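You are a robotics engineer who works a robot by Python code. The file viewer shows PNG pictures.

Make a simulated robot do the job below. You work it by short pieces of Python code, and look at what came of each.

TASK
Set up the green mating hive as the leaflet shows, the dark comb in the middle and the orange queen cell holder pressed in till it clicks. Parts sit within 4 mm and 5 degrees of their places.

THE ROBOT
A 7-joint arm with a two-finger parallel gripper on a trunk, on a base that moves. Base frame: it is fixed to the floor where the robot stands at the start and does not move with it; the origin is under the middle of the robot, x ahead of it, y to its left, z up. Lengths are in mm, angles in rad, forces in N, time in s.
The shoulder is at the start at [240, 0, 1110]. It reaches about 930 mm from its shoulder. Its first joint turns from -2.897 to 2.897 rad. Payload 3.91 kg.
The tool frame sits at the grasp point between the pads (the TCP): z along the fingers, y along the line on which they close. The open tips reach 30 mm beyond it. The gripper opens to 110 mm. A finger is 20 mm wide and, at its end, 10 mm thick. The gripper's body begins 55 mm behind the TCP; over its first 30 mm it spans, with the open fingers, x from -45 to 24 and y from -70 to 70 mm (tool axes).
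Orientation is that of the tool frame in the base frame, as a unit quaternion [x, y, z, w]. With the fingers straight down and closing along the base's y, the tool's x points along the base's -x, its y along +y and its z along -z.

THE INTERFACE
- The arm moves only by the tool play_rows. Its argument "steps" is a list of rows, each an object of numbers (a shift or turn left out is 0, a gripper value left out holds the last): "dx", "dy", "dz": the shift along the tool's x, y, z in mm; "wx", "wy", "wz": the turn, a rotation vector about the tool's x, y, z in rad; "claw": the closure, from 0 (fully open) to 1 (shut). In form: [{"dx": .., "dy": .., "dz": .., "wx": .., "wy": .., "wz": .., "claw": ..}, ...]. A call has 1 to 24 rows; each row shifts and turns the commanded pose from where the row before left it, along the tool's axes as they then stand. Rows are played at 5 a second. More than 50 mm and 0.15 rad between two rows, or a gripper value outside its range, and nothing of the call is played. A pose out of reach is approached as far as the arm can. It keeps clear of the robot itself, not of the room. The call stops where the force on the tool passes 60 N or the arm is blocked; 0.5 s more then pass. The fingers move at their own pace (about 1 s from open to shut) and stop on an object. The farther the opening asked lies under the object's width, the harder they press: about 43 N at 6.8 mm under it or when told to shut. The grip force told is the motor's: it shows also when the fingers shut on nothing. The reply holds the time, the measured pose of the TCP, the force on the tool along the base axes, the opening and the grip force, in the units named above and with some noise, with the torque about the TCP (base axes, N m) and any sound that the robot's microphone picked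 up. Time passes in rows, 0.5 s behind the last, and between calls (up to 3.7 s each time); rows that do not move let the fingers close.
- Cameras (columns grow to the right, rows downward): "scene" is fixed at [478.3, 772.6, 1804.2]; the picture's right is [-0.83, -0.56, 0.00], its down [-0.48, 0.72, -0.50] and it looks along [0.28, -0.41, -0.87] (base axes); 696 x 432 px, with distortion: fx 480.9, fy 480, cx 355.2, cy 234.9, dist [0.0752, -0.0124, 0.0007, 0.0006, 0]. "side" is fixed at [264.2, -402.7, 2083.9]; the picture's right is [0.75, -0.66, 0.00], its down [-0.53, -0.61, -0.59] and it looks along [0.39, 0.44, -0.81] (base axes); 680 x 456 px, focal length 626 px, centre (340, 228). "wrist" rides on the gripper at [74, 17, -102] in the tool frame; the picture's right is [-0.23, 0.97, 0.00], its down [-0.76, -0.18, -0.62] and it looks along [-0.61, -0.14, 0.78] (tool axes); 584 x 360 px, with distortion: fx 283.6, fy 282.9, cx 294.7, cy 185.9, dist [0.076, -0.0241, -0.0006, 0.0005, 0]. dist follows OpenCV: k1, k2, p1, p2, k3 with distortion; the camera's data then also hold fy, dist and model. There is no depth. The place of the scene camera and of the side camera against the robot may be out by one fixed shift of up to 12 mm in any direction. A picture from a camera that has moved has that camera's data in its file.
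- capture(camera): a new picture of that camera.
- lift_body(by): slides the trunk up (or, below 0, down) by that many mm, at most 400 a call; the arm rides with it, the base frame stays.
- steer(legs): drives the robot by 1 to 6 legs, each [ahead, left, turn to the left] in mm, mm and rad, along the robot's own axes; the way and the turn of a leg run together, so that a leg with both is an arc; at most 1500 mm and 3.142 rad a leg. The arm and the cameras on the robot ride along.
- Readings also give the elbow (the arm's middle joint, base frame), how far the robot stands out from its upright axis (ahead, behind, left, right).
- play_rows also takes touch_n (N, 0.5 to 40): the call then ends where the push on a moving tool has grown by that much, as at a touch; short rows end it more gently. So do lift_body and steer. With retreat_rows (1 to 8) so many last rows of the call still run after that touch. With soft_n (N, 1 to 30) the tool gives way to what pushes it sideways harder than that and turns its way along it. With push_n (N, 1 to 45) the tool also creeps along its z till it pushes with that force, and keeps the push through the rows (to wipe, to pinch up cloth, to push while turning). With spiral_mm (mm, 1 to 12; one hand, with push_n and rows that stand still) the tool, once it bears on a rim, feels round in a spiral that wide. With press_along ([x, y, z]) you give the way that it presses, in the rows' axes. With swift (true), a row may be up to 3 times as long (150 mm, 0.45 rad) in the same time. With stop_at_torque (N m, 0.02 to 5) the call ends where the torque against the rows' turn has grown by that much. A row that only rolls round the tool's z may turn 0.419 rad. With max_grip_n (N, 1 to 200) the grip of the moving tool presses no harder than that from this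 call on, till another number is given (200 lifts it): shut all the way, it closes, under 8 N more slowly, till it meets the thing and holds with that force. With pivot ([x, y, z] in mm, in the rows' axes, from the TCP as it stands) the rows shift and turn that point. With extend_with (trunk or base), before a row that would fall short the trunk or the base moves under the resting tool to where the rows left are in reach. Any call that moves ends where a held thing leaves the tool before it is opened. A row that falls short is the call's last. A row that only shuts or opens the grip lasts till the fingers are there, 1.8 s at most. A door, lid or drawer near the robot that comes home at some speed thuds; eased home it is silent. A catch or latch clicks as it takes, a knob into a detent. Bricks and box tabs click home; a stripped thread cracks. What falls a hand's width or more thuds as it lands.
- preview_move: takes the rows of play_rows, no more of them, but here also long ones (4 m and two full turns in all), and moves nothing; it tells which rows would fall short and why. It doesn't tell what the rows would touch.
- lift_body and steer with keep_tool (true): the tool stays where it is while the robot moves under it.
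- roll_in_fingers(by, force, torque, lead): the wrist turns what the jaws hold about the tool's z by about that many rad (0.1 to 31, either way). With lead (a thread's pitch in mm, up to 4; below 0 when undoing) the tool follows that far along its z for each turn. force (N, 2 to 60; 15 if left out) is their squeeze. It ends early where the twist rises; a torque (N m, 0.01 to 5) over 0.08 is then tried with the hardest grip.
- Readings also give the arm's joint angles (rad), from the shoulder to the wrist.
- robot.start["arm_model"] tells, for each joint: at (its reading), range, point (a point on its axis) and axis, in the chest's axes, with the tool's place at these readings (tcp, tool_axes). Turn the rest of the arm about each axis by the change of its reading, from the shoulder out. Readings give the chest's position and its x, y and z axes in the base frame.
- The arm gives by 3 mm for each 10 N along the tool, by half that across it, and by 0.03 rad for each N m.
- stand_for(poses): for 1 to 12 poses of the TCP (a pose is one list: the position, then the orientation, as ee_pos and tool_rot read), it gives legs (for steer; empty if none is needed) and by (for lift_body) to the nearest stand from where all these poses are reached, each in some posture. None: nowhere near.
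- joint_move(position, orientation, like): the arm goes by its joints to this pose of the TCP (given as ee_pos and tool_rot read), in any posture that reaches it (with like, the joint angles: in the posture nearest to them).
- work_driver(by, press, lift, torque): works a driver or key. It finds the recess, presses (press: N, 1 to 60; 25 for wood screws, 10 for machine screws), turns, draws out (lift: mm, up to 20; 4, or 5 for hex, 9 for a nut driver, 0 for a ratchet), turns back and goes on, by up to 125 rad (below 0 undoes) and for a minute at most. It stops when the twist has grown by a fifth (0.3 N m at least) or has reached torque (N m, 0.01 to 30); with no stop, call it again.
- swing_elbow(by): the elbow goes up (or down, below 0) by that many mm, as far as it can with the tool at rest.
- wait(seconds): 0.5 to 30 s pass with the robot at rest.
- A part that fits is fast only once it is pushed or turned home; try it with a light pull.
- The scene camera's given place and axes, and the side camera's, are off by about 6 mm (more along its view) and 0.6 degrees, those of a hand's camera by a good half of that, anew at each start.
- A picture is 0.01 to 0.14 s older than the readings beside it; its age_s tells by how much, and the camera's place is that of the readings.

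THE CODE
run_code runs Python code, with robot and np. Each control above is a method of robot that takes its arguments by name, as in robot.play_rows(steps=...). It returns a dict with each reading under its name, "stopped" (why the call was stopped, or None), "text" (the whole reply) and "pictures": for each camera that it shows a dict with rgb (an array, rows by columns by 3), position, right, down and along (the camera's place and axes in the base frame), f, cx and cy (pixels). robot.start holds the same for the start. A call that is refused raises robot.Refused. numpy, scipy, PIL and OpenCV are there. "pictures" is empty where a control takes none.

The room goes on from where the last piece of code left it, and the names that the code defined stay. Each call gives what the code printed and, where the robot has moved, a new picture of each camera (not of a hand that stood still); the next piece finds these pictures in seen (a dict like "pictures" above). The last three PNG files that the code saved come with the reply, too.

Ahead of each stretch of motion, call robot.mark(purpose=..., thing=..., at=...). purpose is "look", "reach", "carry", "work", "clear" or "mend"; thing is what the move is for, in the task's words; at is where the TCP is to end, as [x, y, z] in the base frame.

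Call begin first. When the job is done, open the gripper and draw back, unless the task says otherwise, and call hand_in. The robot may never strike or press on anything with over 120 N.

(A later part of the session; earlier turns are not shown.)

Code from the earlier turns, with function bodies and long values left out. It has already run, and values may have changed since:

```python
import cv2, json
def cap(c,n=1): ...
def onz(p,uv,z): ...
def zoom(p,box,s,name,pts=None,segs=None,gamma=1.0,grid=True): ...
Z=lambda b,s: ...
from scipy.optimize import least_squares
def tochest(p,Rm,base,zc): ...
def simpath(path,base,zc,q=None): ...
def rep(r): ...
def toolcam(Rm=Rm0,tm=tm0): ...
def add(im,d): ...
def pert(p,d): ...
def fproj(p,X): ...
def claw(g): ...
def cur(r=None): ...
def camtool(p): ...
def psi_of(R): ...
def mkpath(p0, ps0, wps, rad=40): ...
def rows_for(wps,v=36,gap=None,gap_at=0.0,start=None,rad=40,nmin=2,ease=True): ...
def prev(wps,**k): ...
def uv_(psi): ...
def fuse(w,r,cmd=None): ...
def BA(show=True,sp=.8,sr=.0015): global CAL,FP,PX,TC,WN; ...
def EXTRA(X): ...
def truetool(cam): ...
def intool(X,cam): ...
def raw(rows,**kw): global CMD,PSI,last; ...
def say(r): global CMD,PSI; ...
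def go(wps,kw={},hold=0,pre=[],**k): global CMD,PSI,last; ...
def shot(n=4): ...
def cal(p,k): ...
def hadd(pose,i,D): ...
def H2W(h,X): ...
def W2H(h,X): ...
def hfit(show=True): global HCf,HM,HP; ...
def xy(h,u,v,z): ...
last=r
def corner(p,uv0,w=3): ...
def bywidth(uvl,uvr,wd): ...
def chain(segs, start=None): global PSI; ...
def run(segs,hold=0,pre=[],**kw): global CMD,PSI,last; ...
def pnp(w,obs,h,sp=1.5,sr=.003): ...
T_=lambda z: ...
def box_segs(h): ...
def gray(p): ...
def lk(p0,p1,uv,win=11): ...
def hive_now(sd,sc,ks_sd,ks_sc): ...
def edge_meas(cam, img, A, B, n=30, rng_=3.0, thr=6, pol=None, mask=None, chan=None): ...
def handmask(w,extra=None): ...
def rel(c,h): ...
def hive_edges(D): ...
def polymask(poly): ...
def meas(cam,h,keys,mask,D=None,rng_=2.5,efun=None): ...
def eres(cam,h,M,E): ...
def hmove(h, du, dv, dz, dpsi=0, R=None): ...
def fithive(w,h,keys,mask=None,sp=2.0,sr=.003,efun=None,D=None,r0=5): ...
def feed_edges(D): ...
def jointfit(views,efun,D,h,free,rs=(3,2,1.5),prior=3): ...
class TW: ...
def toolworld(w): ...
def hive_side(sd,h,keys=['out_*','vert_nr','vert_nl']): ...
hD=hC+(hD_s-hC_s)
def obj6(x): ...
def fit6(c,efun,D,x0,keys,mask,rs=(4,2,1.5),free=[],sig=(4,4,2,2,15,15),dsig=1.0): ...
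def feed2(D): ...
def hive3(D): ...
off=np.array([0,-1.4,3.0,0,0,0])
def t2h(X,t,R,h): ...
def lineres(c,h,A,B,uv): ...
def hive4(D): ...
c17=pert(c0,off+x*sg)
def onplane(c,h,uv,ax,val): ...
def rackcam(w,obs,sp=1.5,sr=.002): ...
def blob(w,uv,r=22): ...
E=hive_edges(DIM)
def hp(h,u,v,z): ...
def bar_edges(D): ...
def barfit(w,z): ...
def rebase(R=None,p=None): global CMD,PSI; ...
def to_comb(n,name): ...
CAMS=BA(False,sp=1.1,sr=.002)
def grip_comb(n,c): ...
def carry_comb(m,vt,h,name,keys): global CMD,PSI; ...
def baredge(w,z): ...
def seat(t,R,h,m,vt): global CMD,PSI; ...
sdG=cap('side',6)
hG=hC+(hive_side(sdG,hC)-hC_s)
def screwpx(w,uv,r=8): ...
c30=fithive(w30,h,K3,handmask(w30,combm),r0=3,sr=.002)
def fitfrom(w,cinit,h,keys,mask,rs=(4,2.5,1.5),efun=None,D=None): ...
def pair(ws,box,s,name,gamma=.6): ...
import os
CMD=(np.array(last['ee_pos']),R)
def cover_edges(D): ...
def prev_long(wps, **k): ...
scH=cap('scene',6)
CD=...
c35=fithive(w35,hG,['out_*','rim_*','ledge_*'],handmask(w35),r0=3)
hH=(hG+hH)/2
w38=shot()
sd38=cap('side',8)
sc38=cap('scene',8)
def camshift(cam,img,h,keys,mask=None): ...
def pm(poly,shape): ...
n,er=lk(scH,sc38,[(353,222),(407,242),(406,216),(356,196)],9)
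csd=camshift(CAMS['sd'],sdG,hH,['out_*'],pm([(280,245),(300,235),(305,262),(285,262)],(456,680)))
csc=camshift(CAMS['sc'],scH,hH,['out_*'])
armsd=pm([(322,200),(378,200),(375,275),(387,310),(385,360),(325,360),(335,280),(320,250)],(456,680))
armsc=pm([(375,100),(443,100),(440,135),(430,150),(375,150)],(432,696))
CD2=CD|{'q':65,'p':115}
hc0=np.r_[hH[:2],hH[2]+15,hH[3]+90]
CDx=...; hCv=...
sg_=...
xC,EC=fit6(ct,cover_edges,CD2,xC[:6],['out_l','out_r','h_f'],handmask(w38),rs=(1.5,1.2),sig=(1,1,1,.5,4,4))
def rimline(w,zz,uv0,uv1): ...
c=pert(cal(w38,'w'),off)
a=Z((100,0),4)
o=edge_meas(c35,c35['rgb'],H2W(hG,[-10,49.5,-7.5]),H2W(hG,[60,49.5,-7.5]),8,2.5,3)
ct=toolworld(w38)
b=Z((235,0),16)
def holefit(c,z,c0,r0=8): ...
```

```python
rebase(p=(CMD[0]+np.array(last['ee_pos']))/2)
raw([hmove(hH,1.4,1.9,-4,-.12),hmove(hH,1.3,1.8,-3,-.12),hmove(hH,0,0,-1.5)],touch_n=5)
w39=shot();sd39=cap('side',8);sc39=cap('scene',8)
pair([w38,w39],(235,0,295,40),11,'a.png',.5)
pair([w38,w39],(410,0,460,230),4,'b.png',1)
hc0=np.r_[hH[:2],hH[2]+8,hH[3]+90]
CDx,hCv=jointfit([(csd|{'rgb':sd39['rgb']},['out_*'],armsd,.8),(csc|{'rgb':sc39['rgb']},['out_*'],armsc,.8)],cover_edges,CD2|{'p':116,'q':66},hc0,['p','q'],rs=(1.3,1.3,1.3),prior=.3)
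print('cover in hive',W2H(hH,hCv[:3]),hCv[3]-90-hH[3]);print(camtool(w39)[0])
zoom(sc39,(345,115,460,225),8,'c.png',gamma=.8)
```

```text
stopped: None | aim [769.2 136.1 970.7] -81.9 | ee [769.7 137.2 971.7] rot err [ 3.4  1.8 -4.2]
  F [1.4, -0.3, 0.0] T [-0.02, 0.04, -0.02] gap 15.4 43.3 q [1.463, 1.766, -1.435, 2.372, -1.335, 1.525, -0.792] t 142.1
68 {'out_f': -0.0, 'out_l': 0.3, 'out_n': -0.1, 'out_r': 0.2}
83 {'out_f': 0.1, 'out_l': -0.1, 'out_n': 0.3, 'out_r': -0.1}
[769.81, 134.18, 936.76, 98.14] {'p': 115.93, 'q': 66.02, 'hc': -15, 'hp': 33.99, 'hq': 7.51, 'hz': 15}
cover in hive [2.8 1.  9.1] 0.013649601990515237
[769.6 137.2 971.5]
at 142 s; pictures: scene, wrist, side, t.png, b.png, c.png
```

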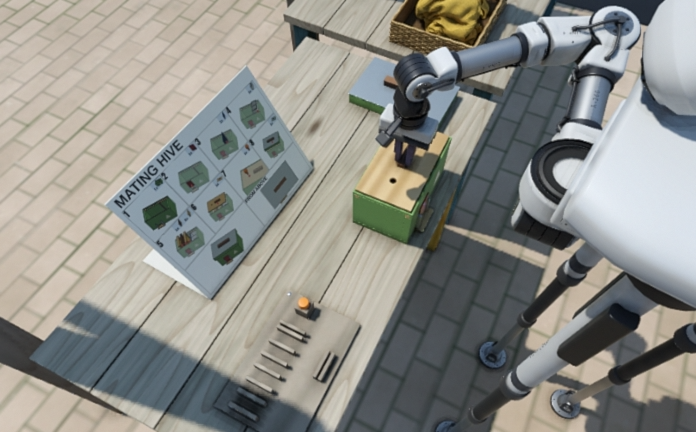

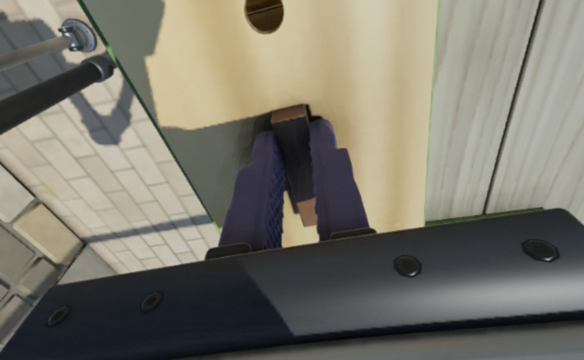

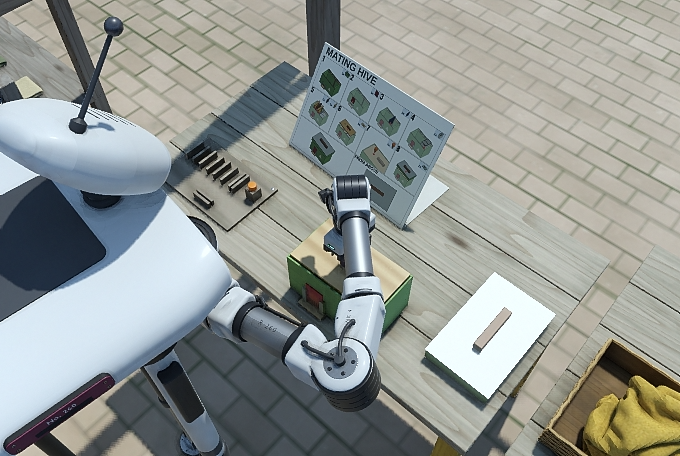

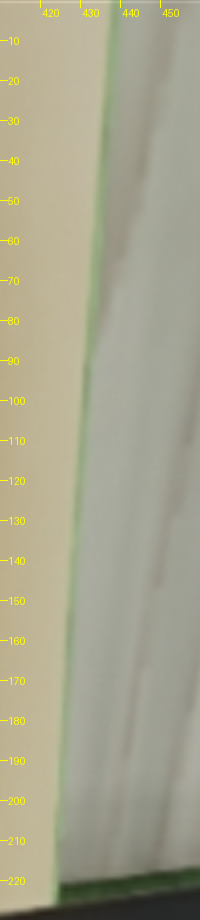

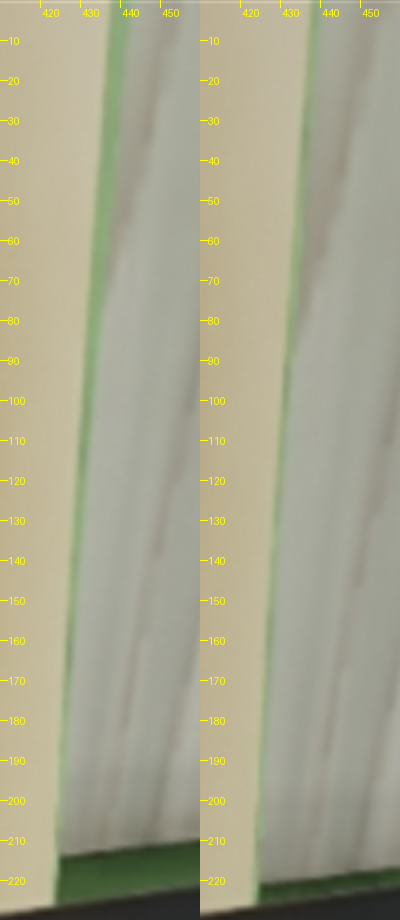

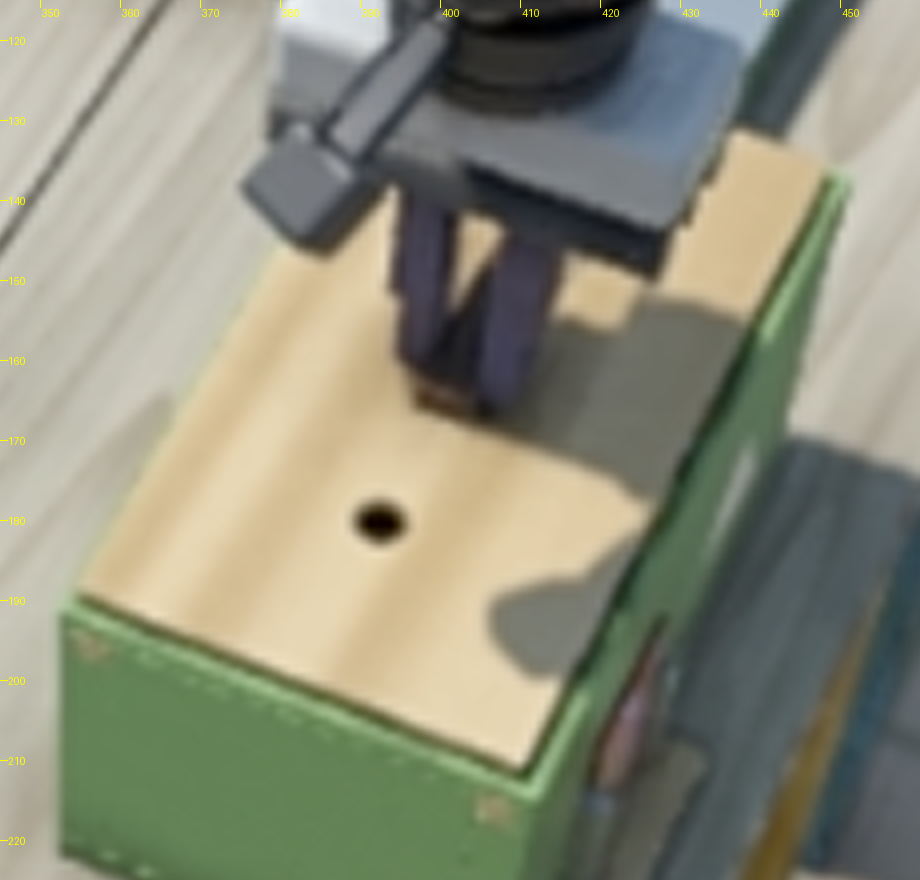

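```python
def rims(w,zz):
    ct=toolworld(w);out=[]
    for s,ch,pol in((1,np.array([.5,-1,.5]),None),(-1,None,None)):
        A_=np.array([-40,s*70,zz]);B_=np.array([50 if s>0 else 45,s*70,zz])
        if s>0:o=edge_meas(ct,ct['rgb'],A_+[0,-.5,0],B_+[0,-.5,0],16,3,1.5,chan=ch,pol=-1)
        else:o=edge_meas(ct,ct['rgb'],A_+[0,-1,0],B_+[0,-1,0],16,4,5)
        Pq=np.array([onz(ct,q,zz)[:2] for x,q,n in o]);k=np.polyfit(Pq[:,0],Pq[:,1],1);out.append(k);print(s,Pq[:,1].round(1).tolist(),'at0 %.2f slope %.2f'%(k[1],np.degrees(k[0])))
    print('width',out[0][1]-out[1][1],'mid',(out[0][1]+out[1][1])/2)
rims(w39,-41);rims(w39,-39)
for w,uv in((w38,((435,213),(535,202))),(w39,((435,220),(530,210)))):
    c=pert(cal(w,'w'),off);o=edge_meas(c,c['rgb'],onz(c,uv[0],803),onz(c,uv[1],803),8,5,5);Pq=np.array([W2H(hH,onz(c,q,803)) for x,q,n in o]);print(np.polyval(np.polyfit(Pq[:,0],Pq[:,1],1),190),W2H(hH,truetool(c)[0]))
zoom(w39,(235,0,295,40),12,'a.png',gamma=.5);zoom(w39,(70,0,240,240),4,'b.png',gamma=.8)
```

```text
1 [69.0, 69.1, 69.0, 69.2, 69.1, 69.1, 69.3, 69.3, 69.4, 69.3, 69.4, 69.4, 69.4, 69.5, 69.6, 69.6] at0 69.25 slope 0.39
-1 [-71.8, -71.8, -71.9, -71.9, -71.8, -71.8, -71.9, -71.8, -71.8, -71.9, -71.8, -71.8, -71.8, -71.9, -71.9, -71.8] at0 -71.83 slope -0.00
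width 141.0857142076756 mid -1.2918445923818425
1 [68.4, 68.3, 68.3, 68.4, 68.4, 68.4, 68.4, 68.5, 68.5, 68.5, 68.6, 68.6, 68.6, 68.7, 68.8, 68.8] at0 68.49 slope 0.32
-1 [-70.5, -70.6, -70.6, -70.6, -70.6, -70.6, -70.6, -70.6, -70.6, -70.6, -70.5, -70.5, -70.6, -70.6, -70.6, -70.6] at0 -70.58 slope 0.01
width 139.06875778760198 mid -1.0427185867817457
-228.48282585154124 [-0.5 -2.4 49.7]
-225.20721242221228 [ 2.8  3.3 40.6]
at 142 s; pictures: a.png, b.png
```

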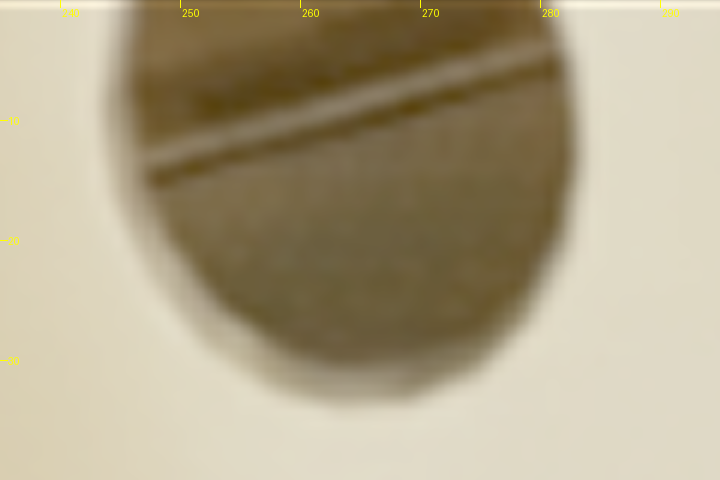

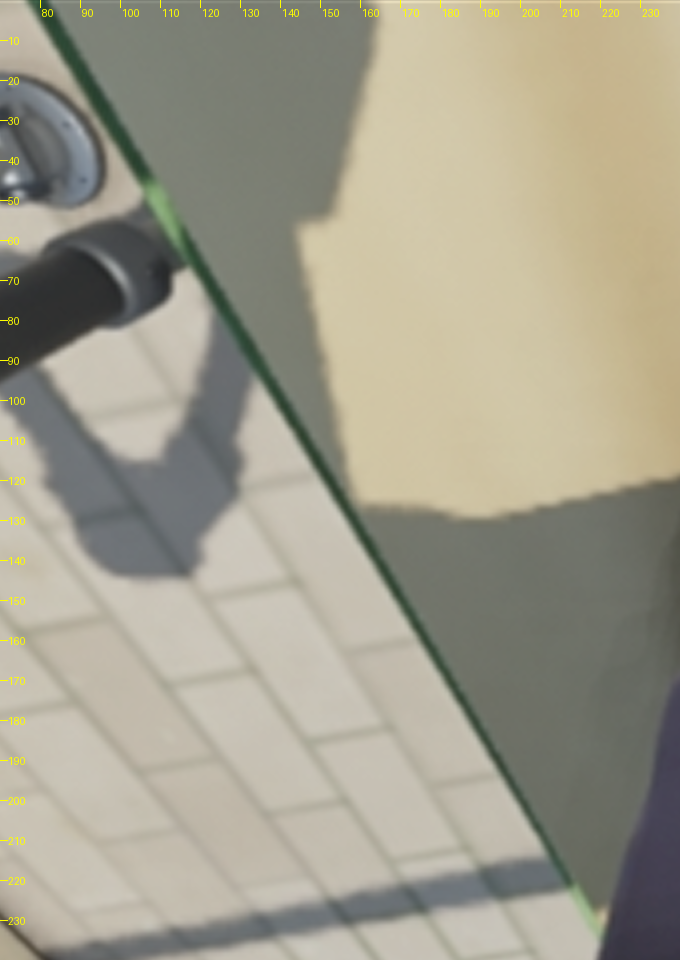

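```python
raw([hmove(hH,-1.0,-1.0,-.5),hmove(hH,0,0,-.5)]+[hmove(hH,0,0,-1.5)]*7,touch_n=5)
w40=shot();sc40=cap('scene',6)
rims(w40,-39.7+(971.7-last['ee_pos'][2]))
zoom(sc40,(345,115,460,225),8,'c.png',gamma=.8)
```

```text
stopped: stopped in row 8: the force on the tool changed by as much as was asked; the commanded pose now lies on the row's line, as far along as the tool got | aim [768.4 135.  959.2] -81.9 | ee [767.3 134.2 966.6] rot err [-10.7   0.8  -2.7]
  F [0.1, 0.1, 1.6] T [0.14, 0.01, 0.01] gap 15.4 43.2 q [1.464, 1.766, -1.449, 2.381, -1.354, 1.522, -0.787] t 144.1
  > stopped in row 8: the force on the tool changed by as much as was asked; the commanded pose now lies on the row's line, as far along as the tool got
1 [69.4, 69.4, 69.4, 69.4, 69.4, 69.3, 69.3, 69.4, 69.3, 69.3, 69.3, 69.2, 69.2, 69.3, 69.3, 69.3] at0 69.33 slope -0.09
-1 [-70.0, -69.9, -69.8, -69.8, -69.7, -69.7, -69.7, -69.6, -69.6, -69.5, -69.5, -69.5, -69.4, -69.3, -69.4, -69.2] at0 -69.63 slope 0.48
width 138.9570589088779 mid -0.1471938204473986
at 144 s; pictures: scene, wrist, side, c.png
```

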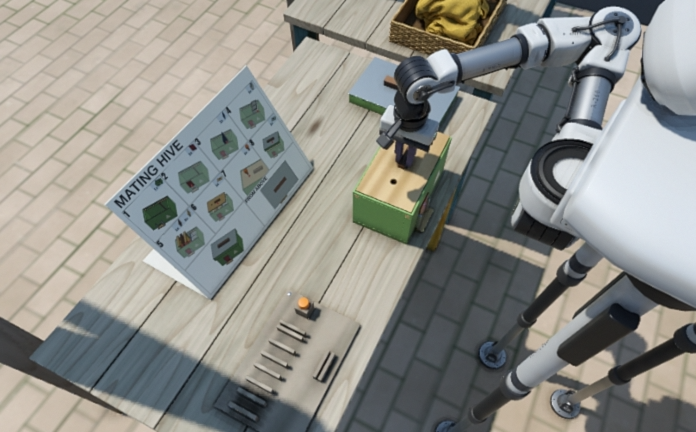

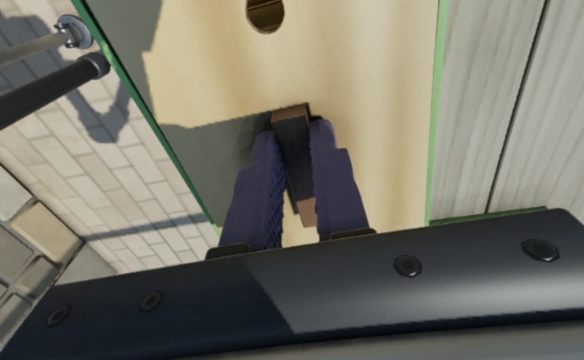

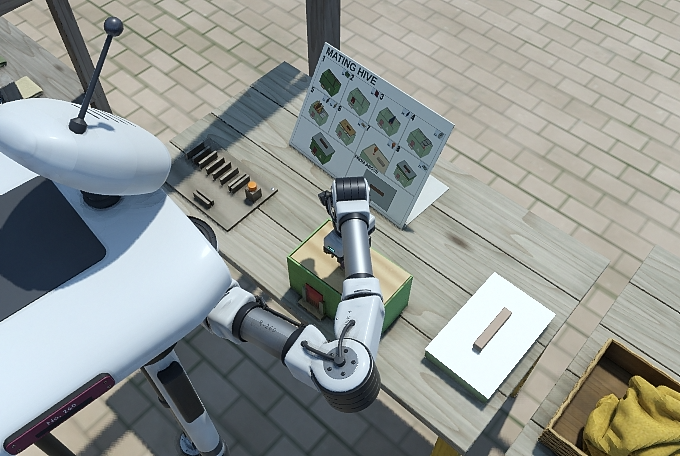

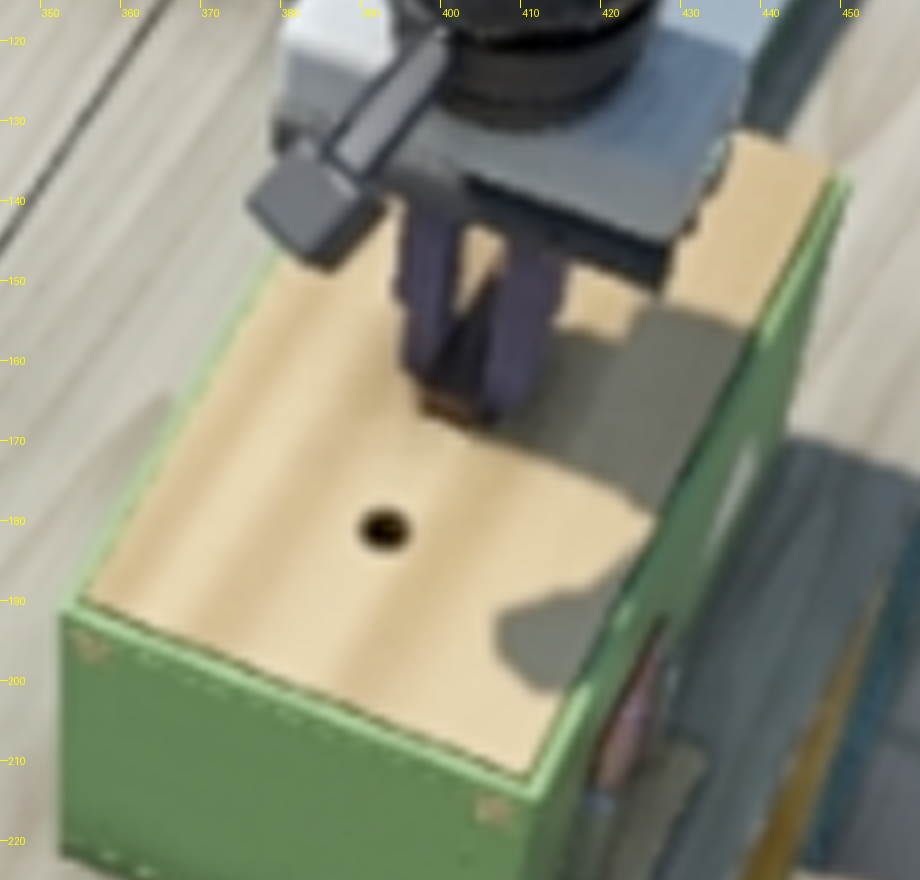

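```python
ct=toolworld(w40)
xC2,EC2=fit6(ct,cover_edges,CD2,xC[:6],['out_l','out_r','h_f'],handmask(w40),rs=(2,1.2),sig=(1,1,1,.5,4,20))
def rim2(D): return {'n':(np.array([-55,-69.8,0.]),np.array([45,-69.8,0.])),'f':(np.array([-55,69.8,0.]),np.array([60,69.8,0.]))}
xR,ER=fit6(ct,rim2,{},[0,-.2,-35.2,.2,0,9],['n','f'],handmask(w40),rs=(1.5,1.2),sig=(.01,2,2,1,4,20))
tc_,Rc_=obj6(xC2);tr_,Rr_=obj6(xR)
print([Rr_.inv().apply(tc_+Rc_.apply([su*115,sv*65,0])-tr_).round(1).tolist() for su in(1,-1) for sv in(1,-1)])
sd40=cap('side',8)
pair([sd39,sd40],(370,262,420,315),13,'a.png',.8);pair([sd39,sd40],(280,210,335,270),12,'b.png',.8)
zoom(ct,(40,0,460,240),3.2,'c.png',gamma=.8,segs=list(ER.values())+[EC2['out_l'],EC2['out_r']]);os.remove('t.png')
```

```text
fit6 [1.0, 0.23, -32.89, 180.09, -1.93, -24.67] 44 {'h_f': 0.0, 'out_l': -0.0, 'out_r': -0.0}
fit6 [-0.0, -0.28, -35.29, 0.1, -0.01, 12.03] 32 {'f': -0.0, 'n': -0.0}
[[-114.0, -64.5, -1.7], [-113.9, 65.5, -1.9], [115.9, -64.5, 6.8], [115.9, 65.5, 6.5]]
at 144 s; pictures: a.png, b.png, c.png
```

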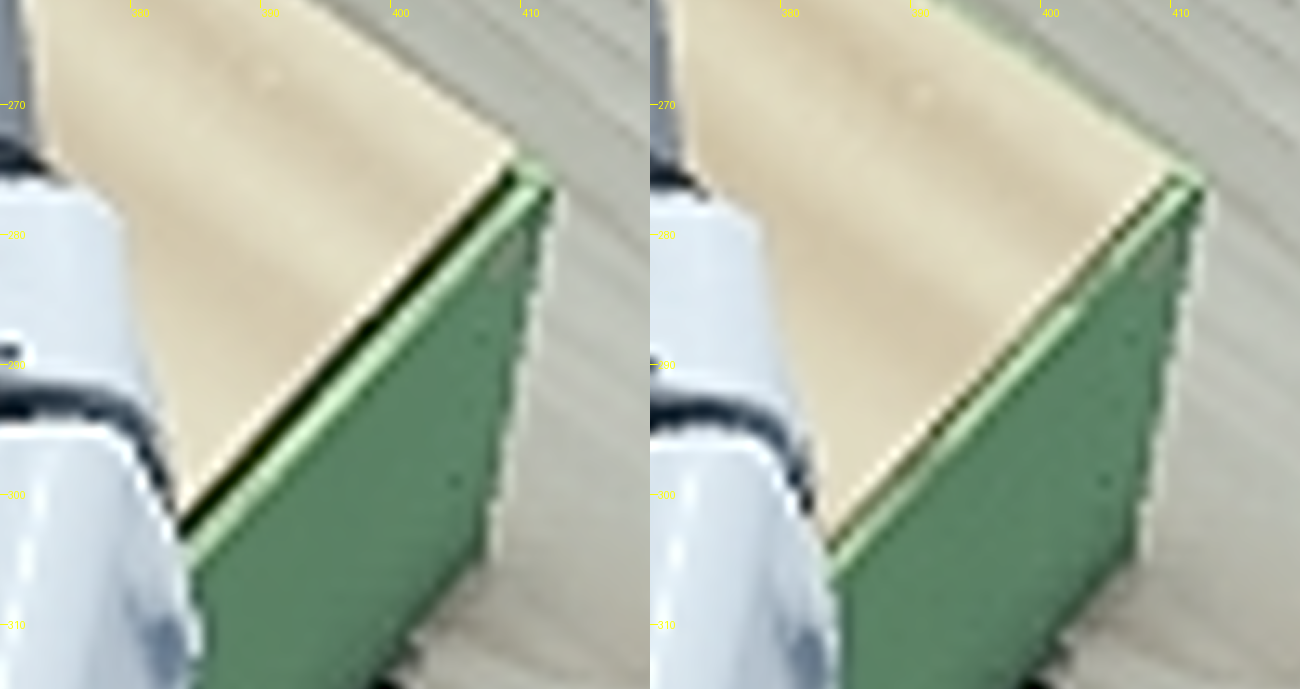

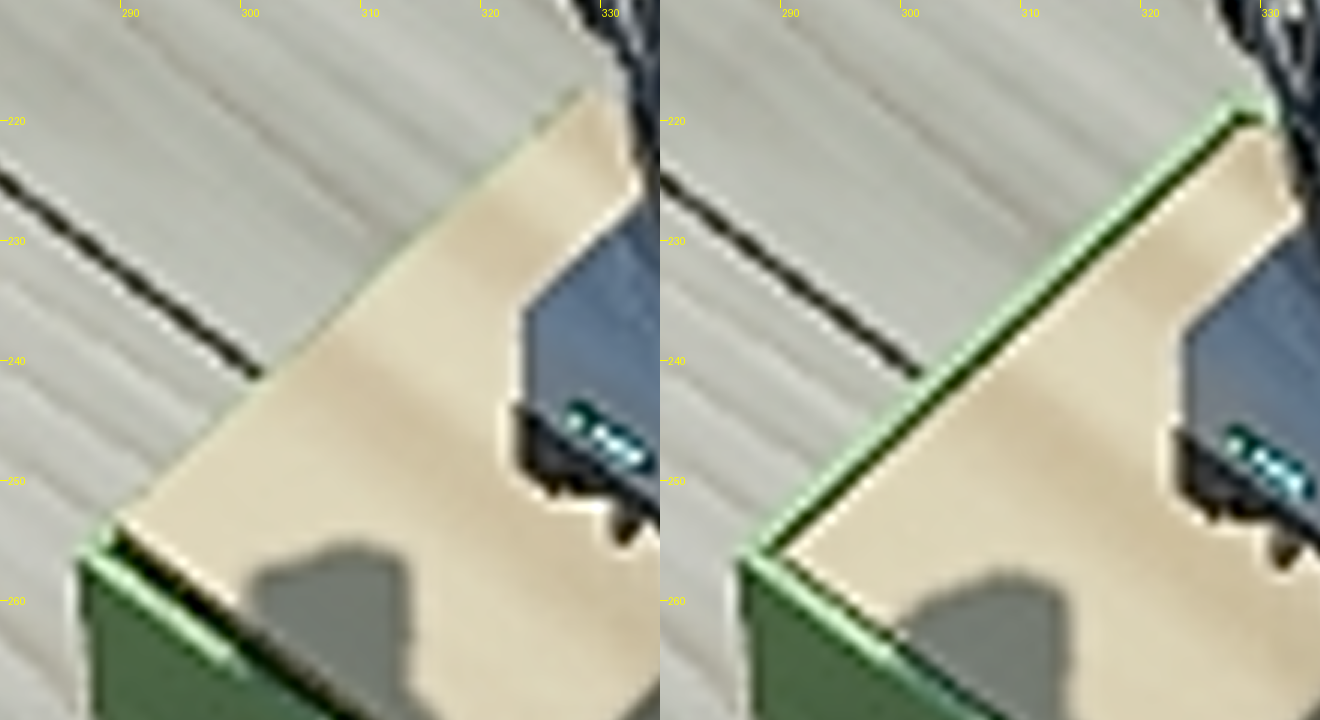

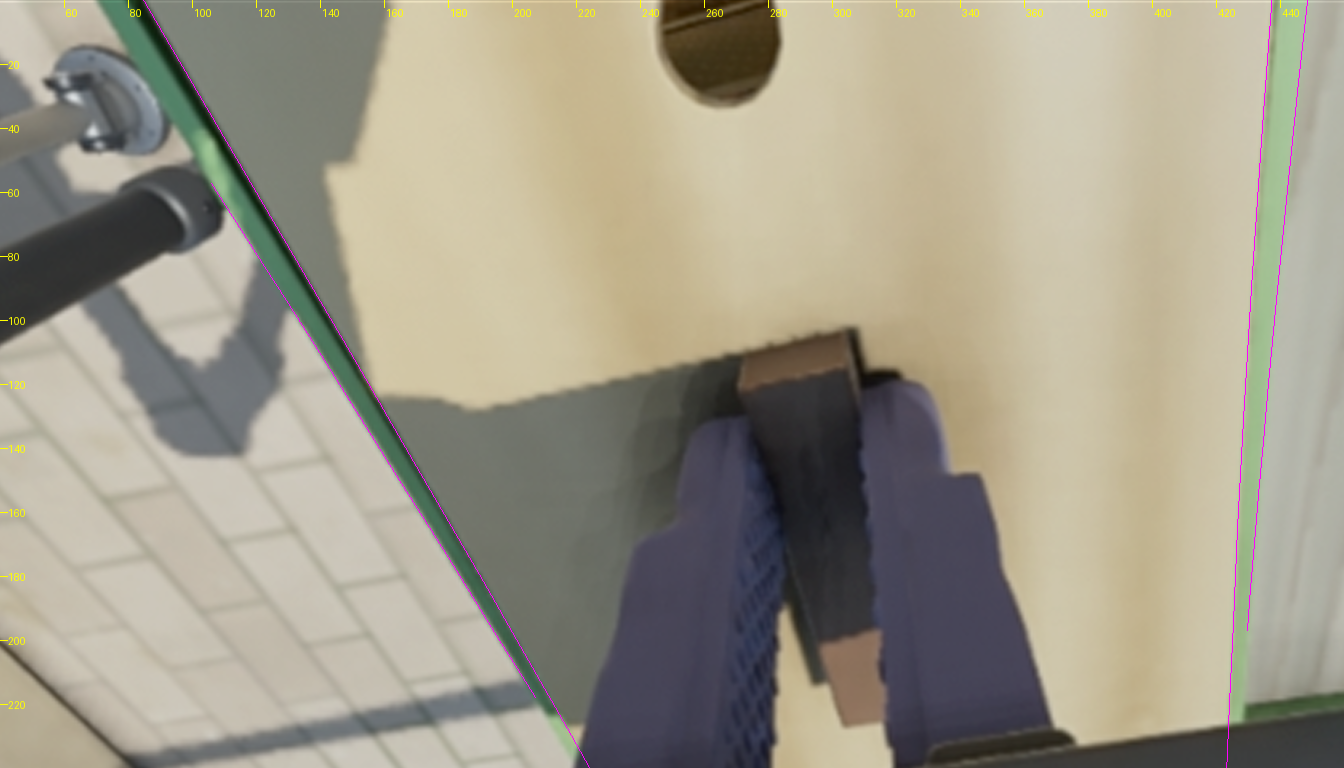

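```python
w=shot()
from PIL import Image
Image.fromarray(np.clip(w['rgb'],0,255).astype(np.uint8)).resize((1168,720),Image.LANCZOS).save('w.png')
sd=cap('side');sc=cap('scene')
Image.fromarray(np.clip(sd['rgb'],0,255).astype(np.uint8)).resize((1360,912),Image.LANCZOS).save('sd.png')
Image.fromarray(np.clip(sc['rgb'],0,255).astype(np.uint8)).resize((1392,864),Image.LANCZOS).save('sc.png')
```

```text
at 144 s; pictures: w.png, sd.png, sc.png
```

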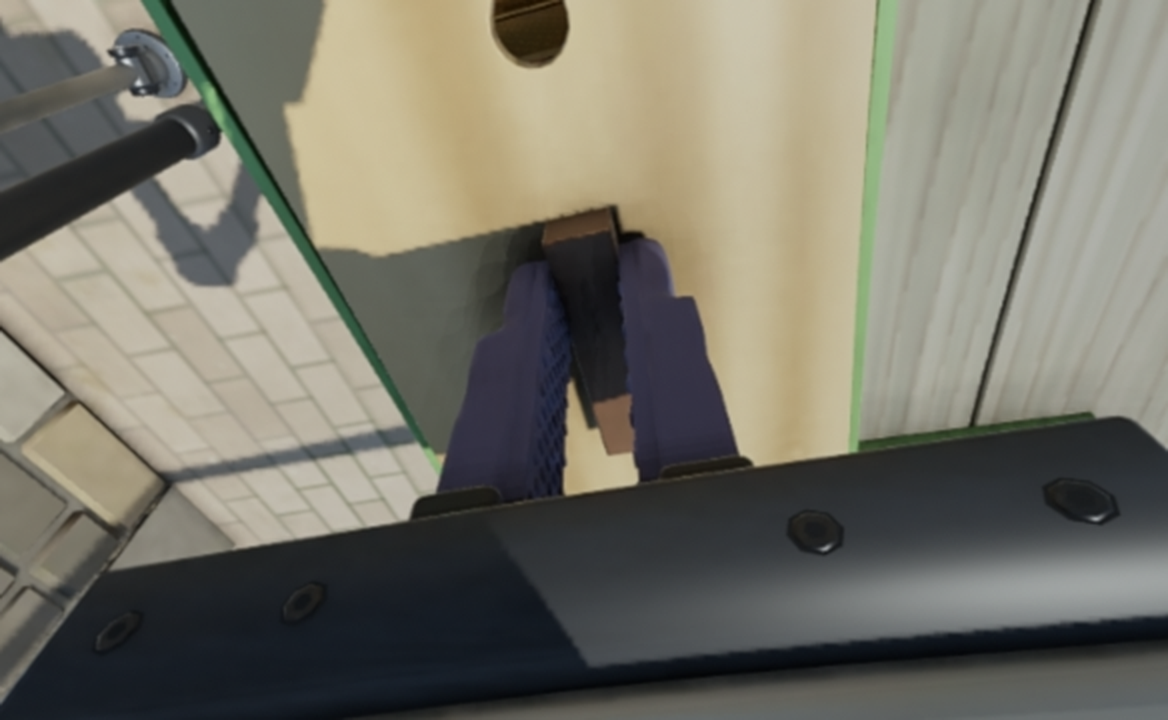

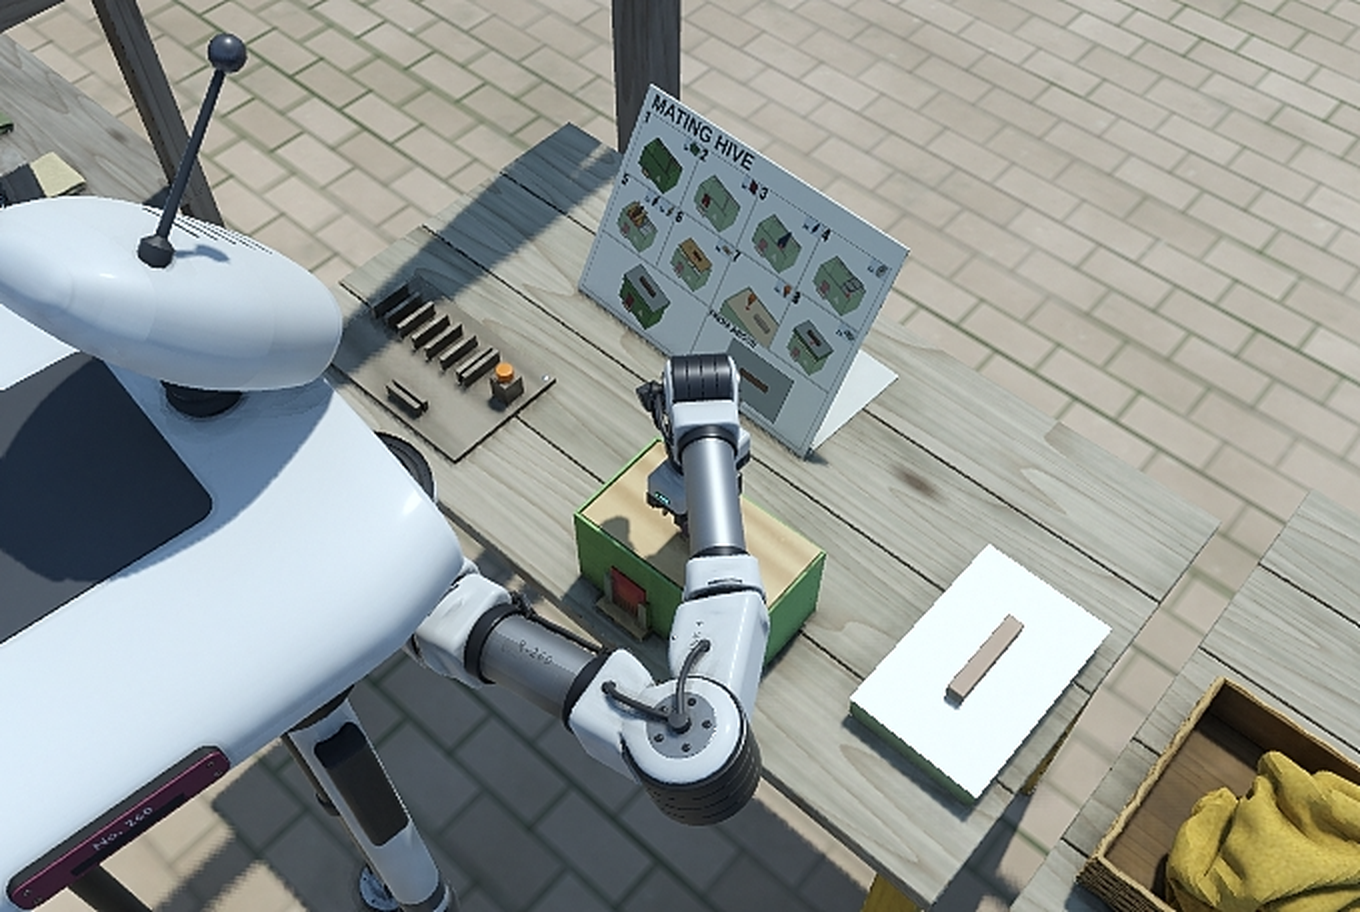

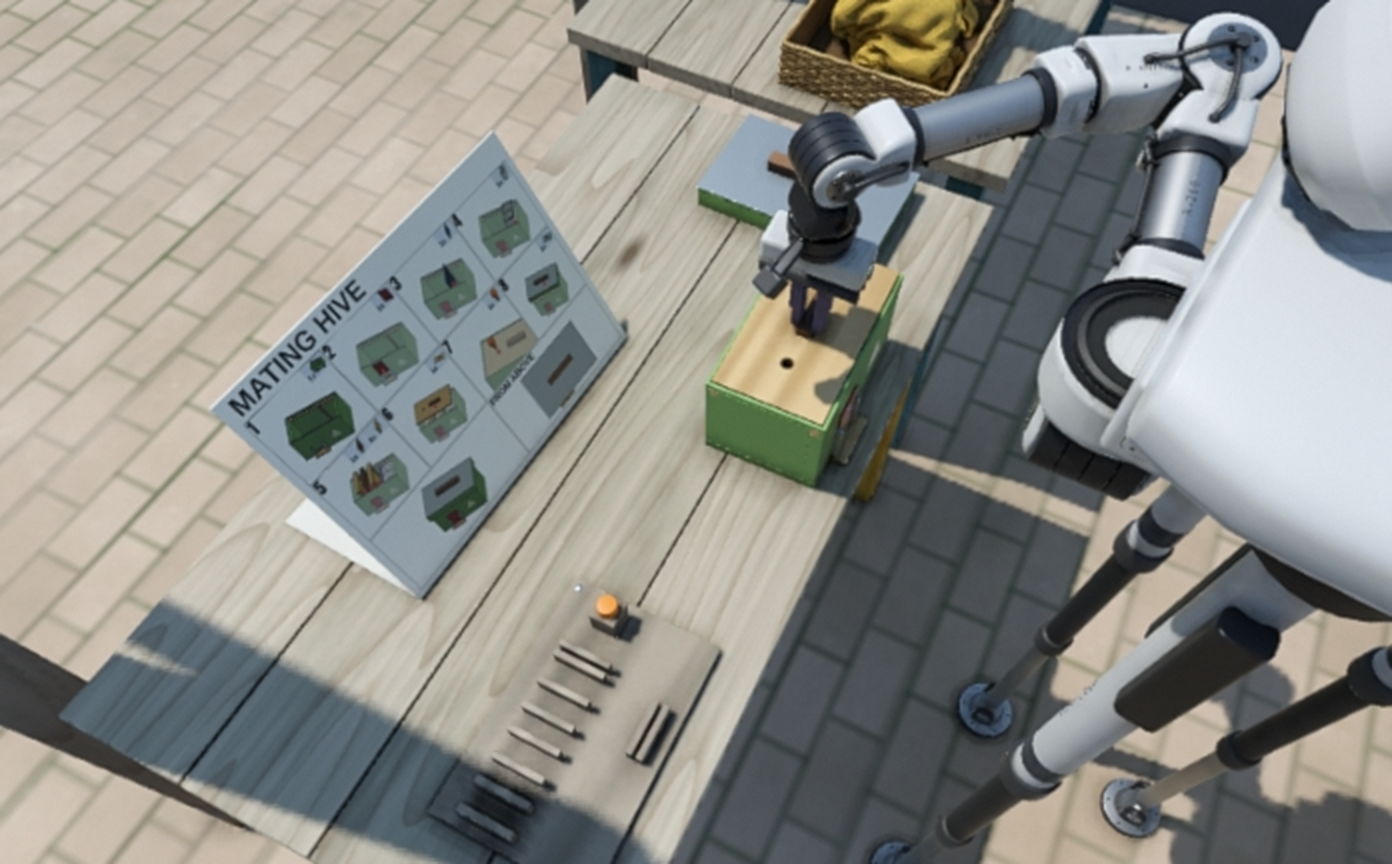

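```python
sd=cap('side',8);sc=cap('scene',8)
zoom(sd,(280,210,425,345),8,'sd.png');zoom(sc,(345,120,460,250),8,'sc.png')
print(CD2,xC)
```

```text
{'p': 115, 'q': 65, 'hc': -15, 'hp': 33.988033447112535, 'hq': 7.513205095905564, 'hz': 15} [  0.9   0.  -33.  180.1  -1.9  -7.8]
at 144 s; pictures: sd.png, sc.png
```

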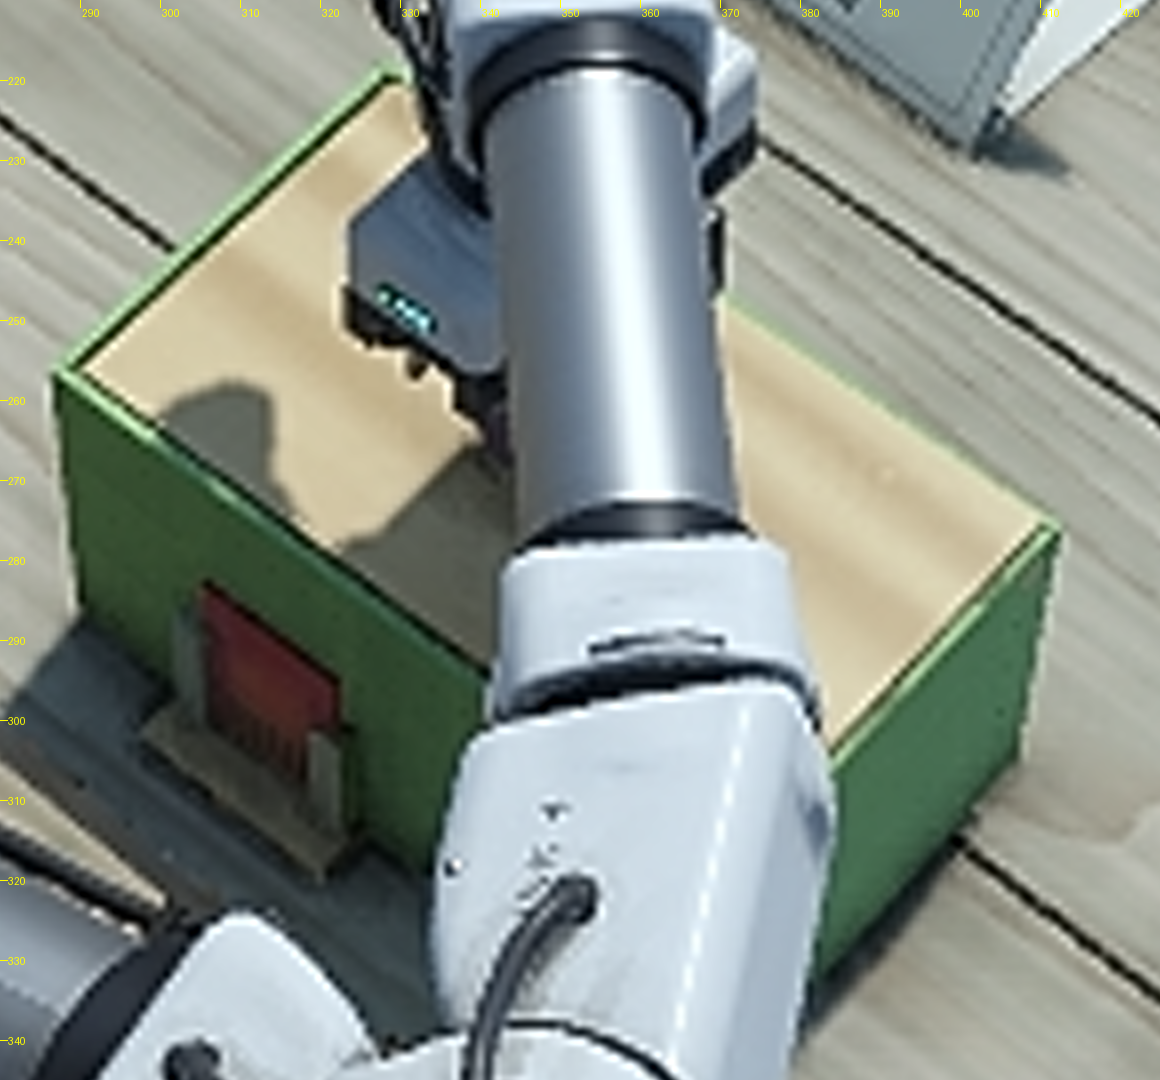

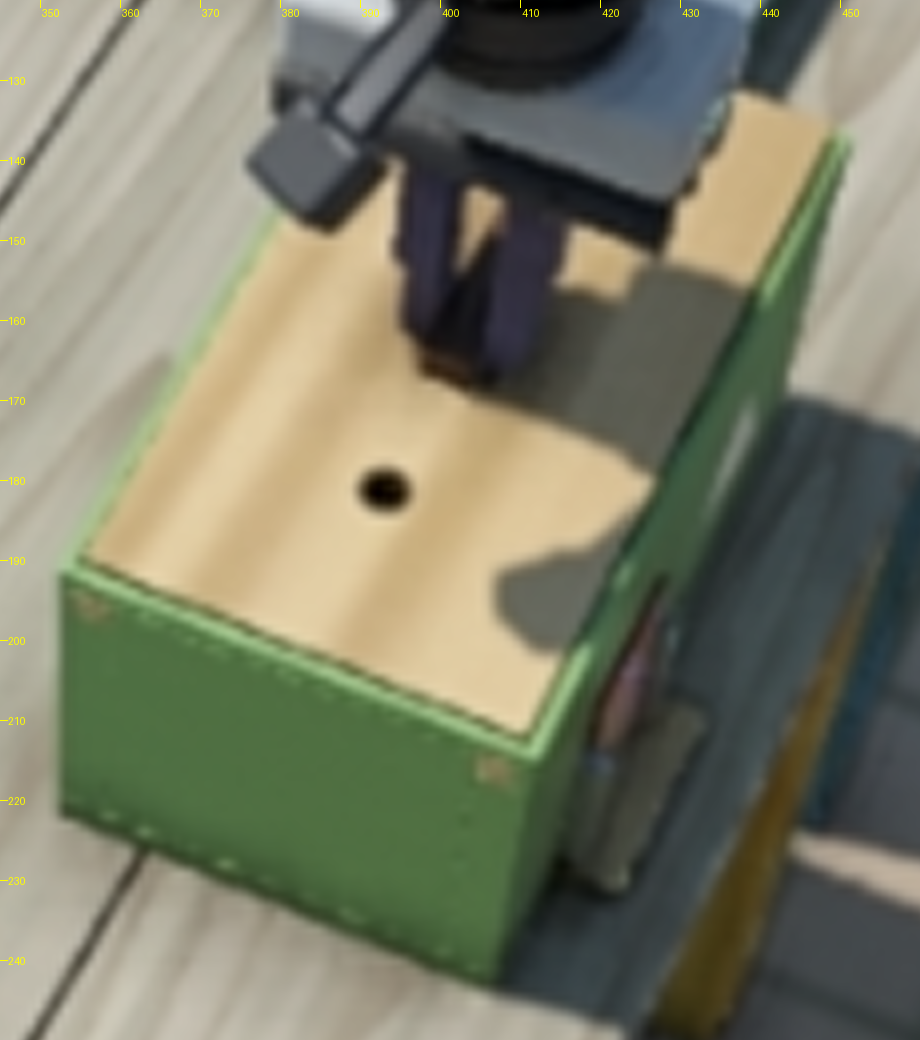

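```python
robot.mark(purpose='carry',thing='inner cover',at=[767.1,135.6,961.5])
r=raw([hmove(hH,0,1.4,0)]+[hmove(hH,0,0,-1.4) for _ in range(4)]+[{'dx':0.0}]*2,touch_n=8)
print(r['text'])
sd=cap('side',8);sc=cap('scene',8)
zoom(sd,(280,210,425,345),8,'sd.png');zoom(sc,(345,120,460,250),8,'sc.png')
```

```text
stopped: stopped in row 5: the force on the tool changed by as much as was asked; the commanded pose now lies on the row's line, as far along as the tool got | aim [767.1 135.6 961. ] -82.0 | ee [768.1 135.9 966.8] rot err [ 5.6  0.4 -1.5]
  F [0.9, 0.3, 0.0] T [0.04, -0.04, -0.01] gap 15.4 42.9 q [1.463, 1.765, -1.449, 2.379, -1.351, 1.52, -0.787] t 145.6
  > stopped in row 5: the force on the tool changed by as much as was asked; the commanded pose now lies on the row's line, as far along as the tool got
clock: 145.6
ee_pos: [768.1, 135.9, 966.8]
tool_rot: [0.657, 0.754, -0.003, 0.001]
ft_force: [0.9, 0.3, 0.0]
torque: [0.04, -0.04, -0.01]
finger_gap: 15.4
finger_force: 42.9
joint angles: [1.463, 1.765, -1.449, 2.379, -1.351, 1.52, -0.787]
elbow: [521.7, -130.5, 1181.5]
joints allow a turn about the tool's z of: [1.92, -2.269]
trunk travel left (down, up): [-626.0, 56.0]
robot x, y, heading: [206.7, 215.5, -0.003]
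stands out: [616.0, 340.0, 340.0, 419.0]
chest position: [351.2, 217.8, 1110.2]
chest axes: [[1.0, -0.0015, 0.0], [0.0015, 1.0, 0.0], [0.0, 0.0, 1.0]]
stopped in row 5: the force on the tool changed by as much as was asked; the commanded pose now lies on the row's line, as far along as the tool got
at 146 s; pictures: scene, wrist, side, sd.png, sc.png
```

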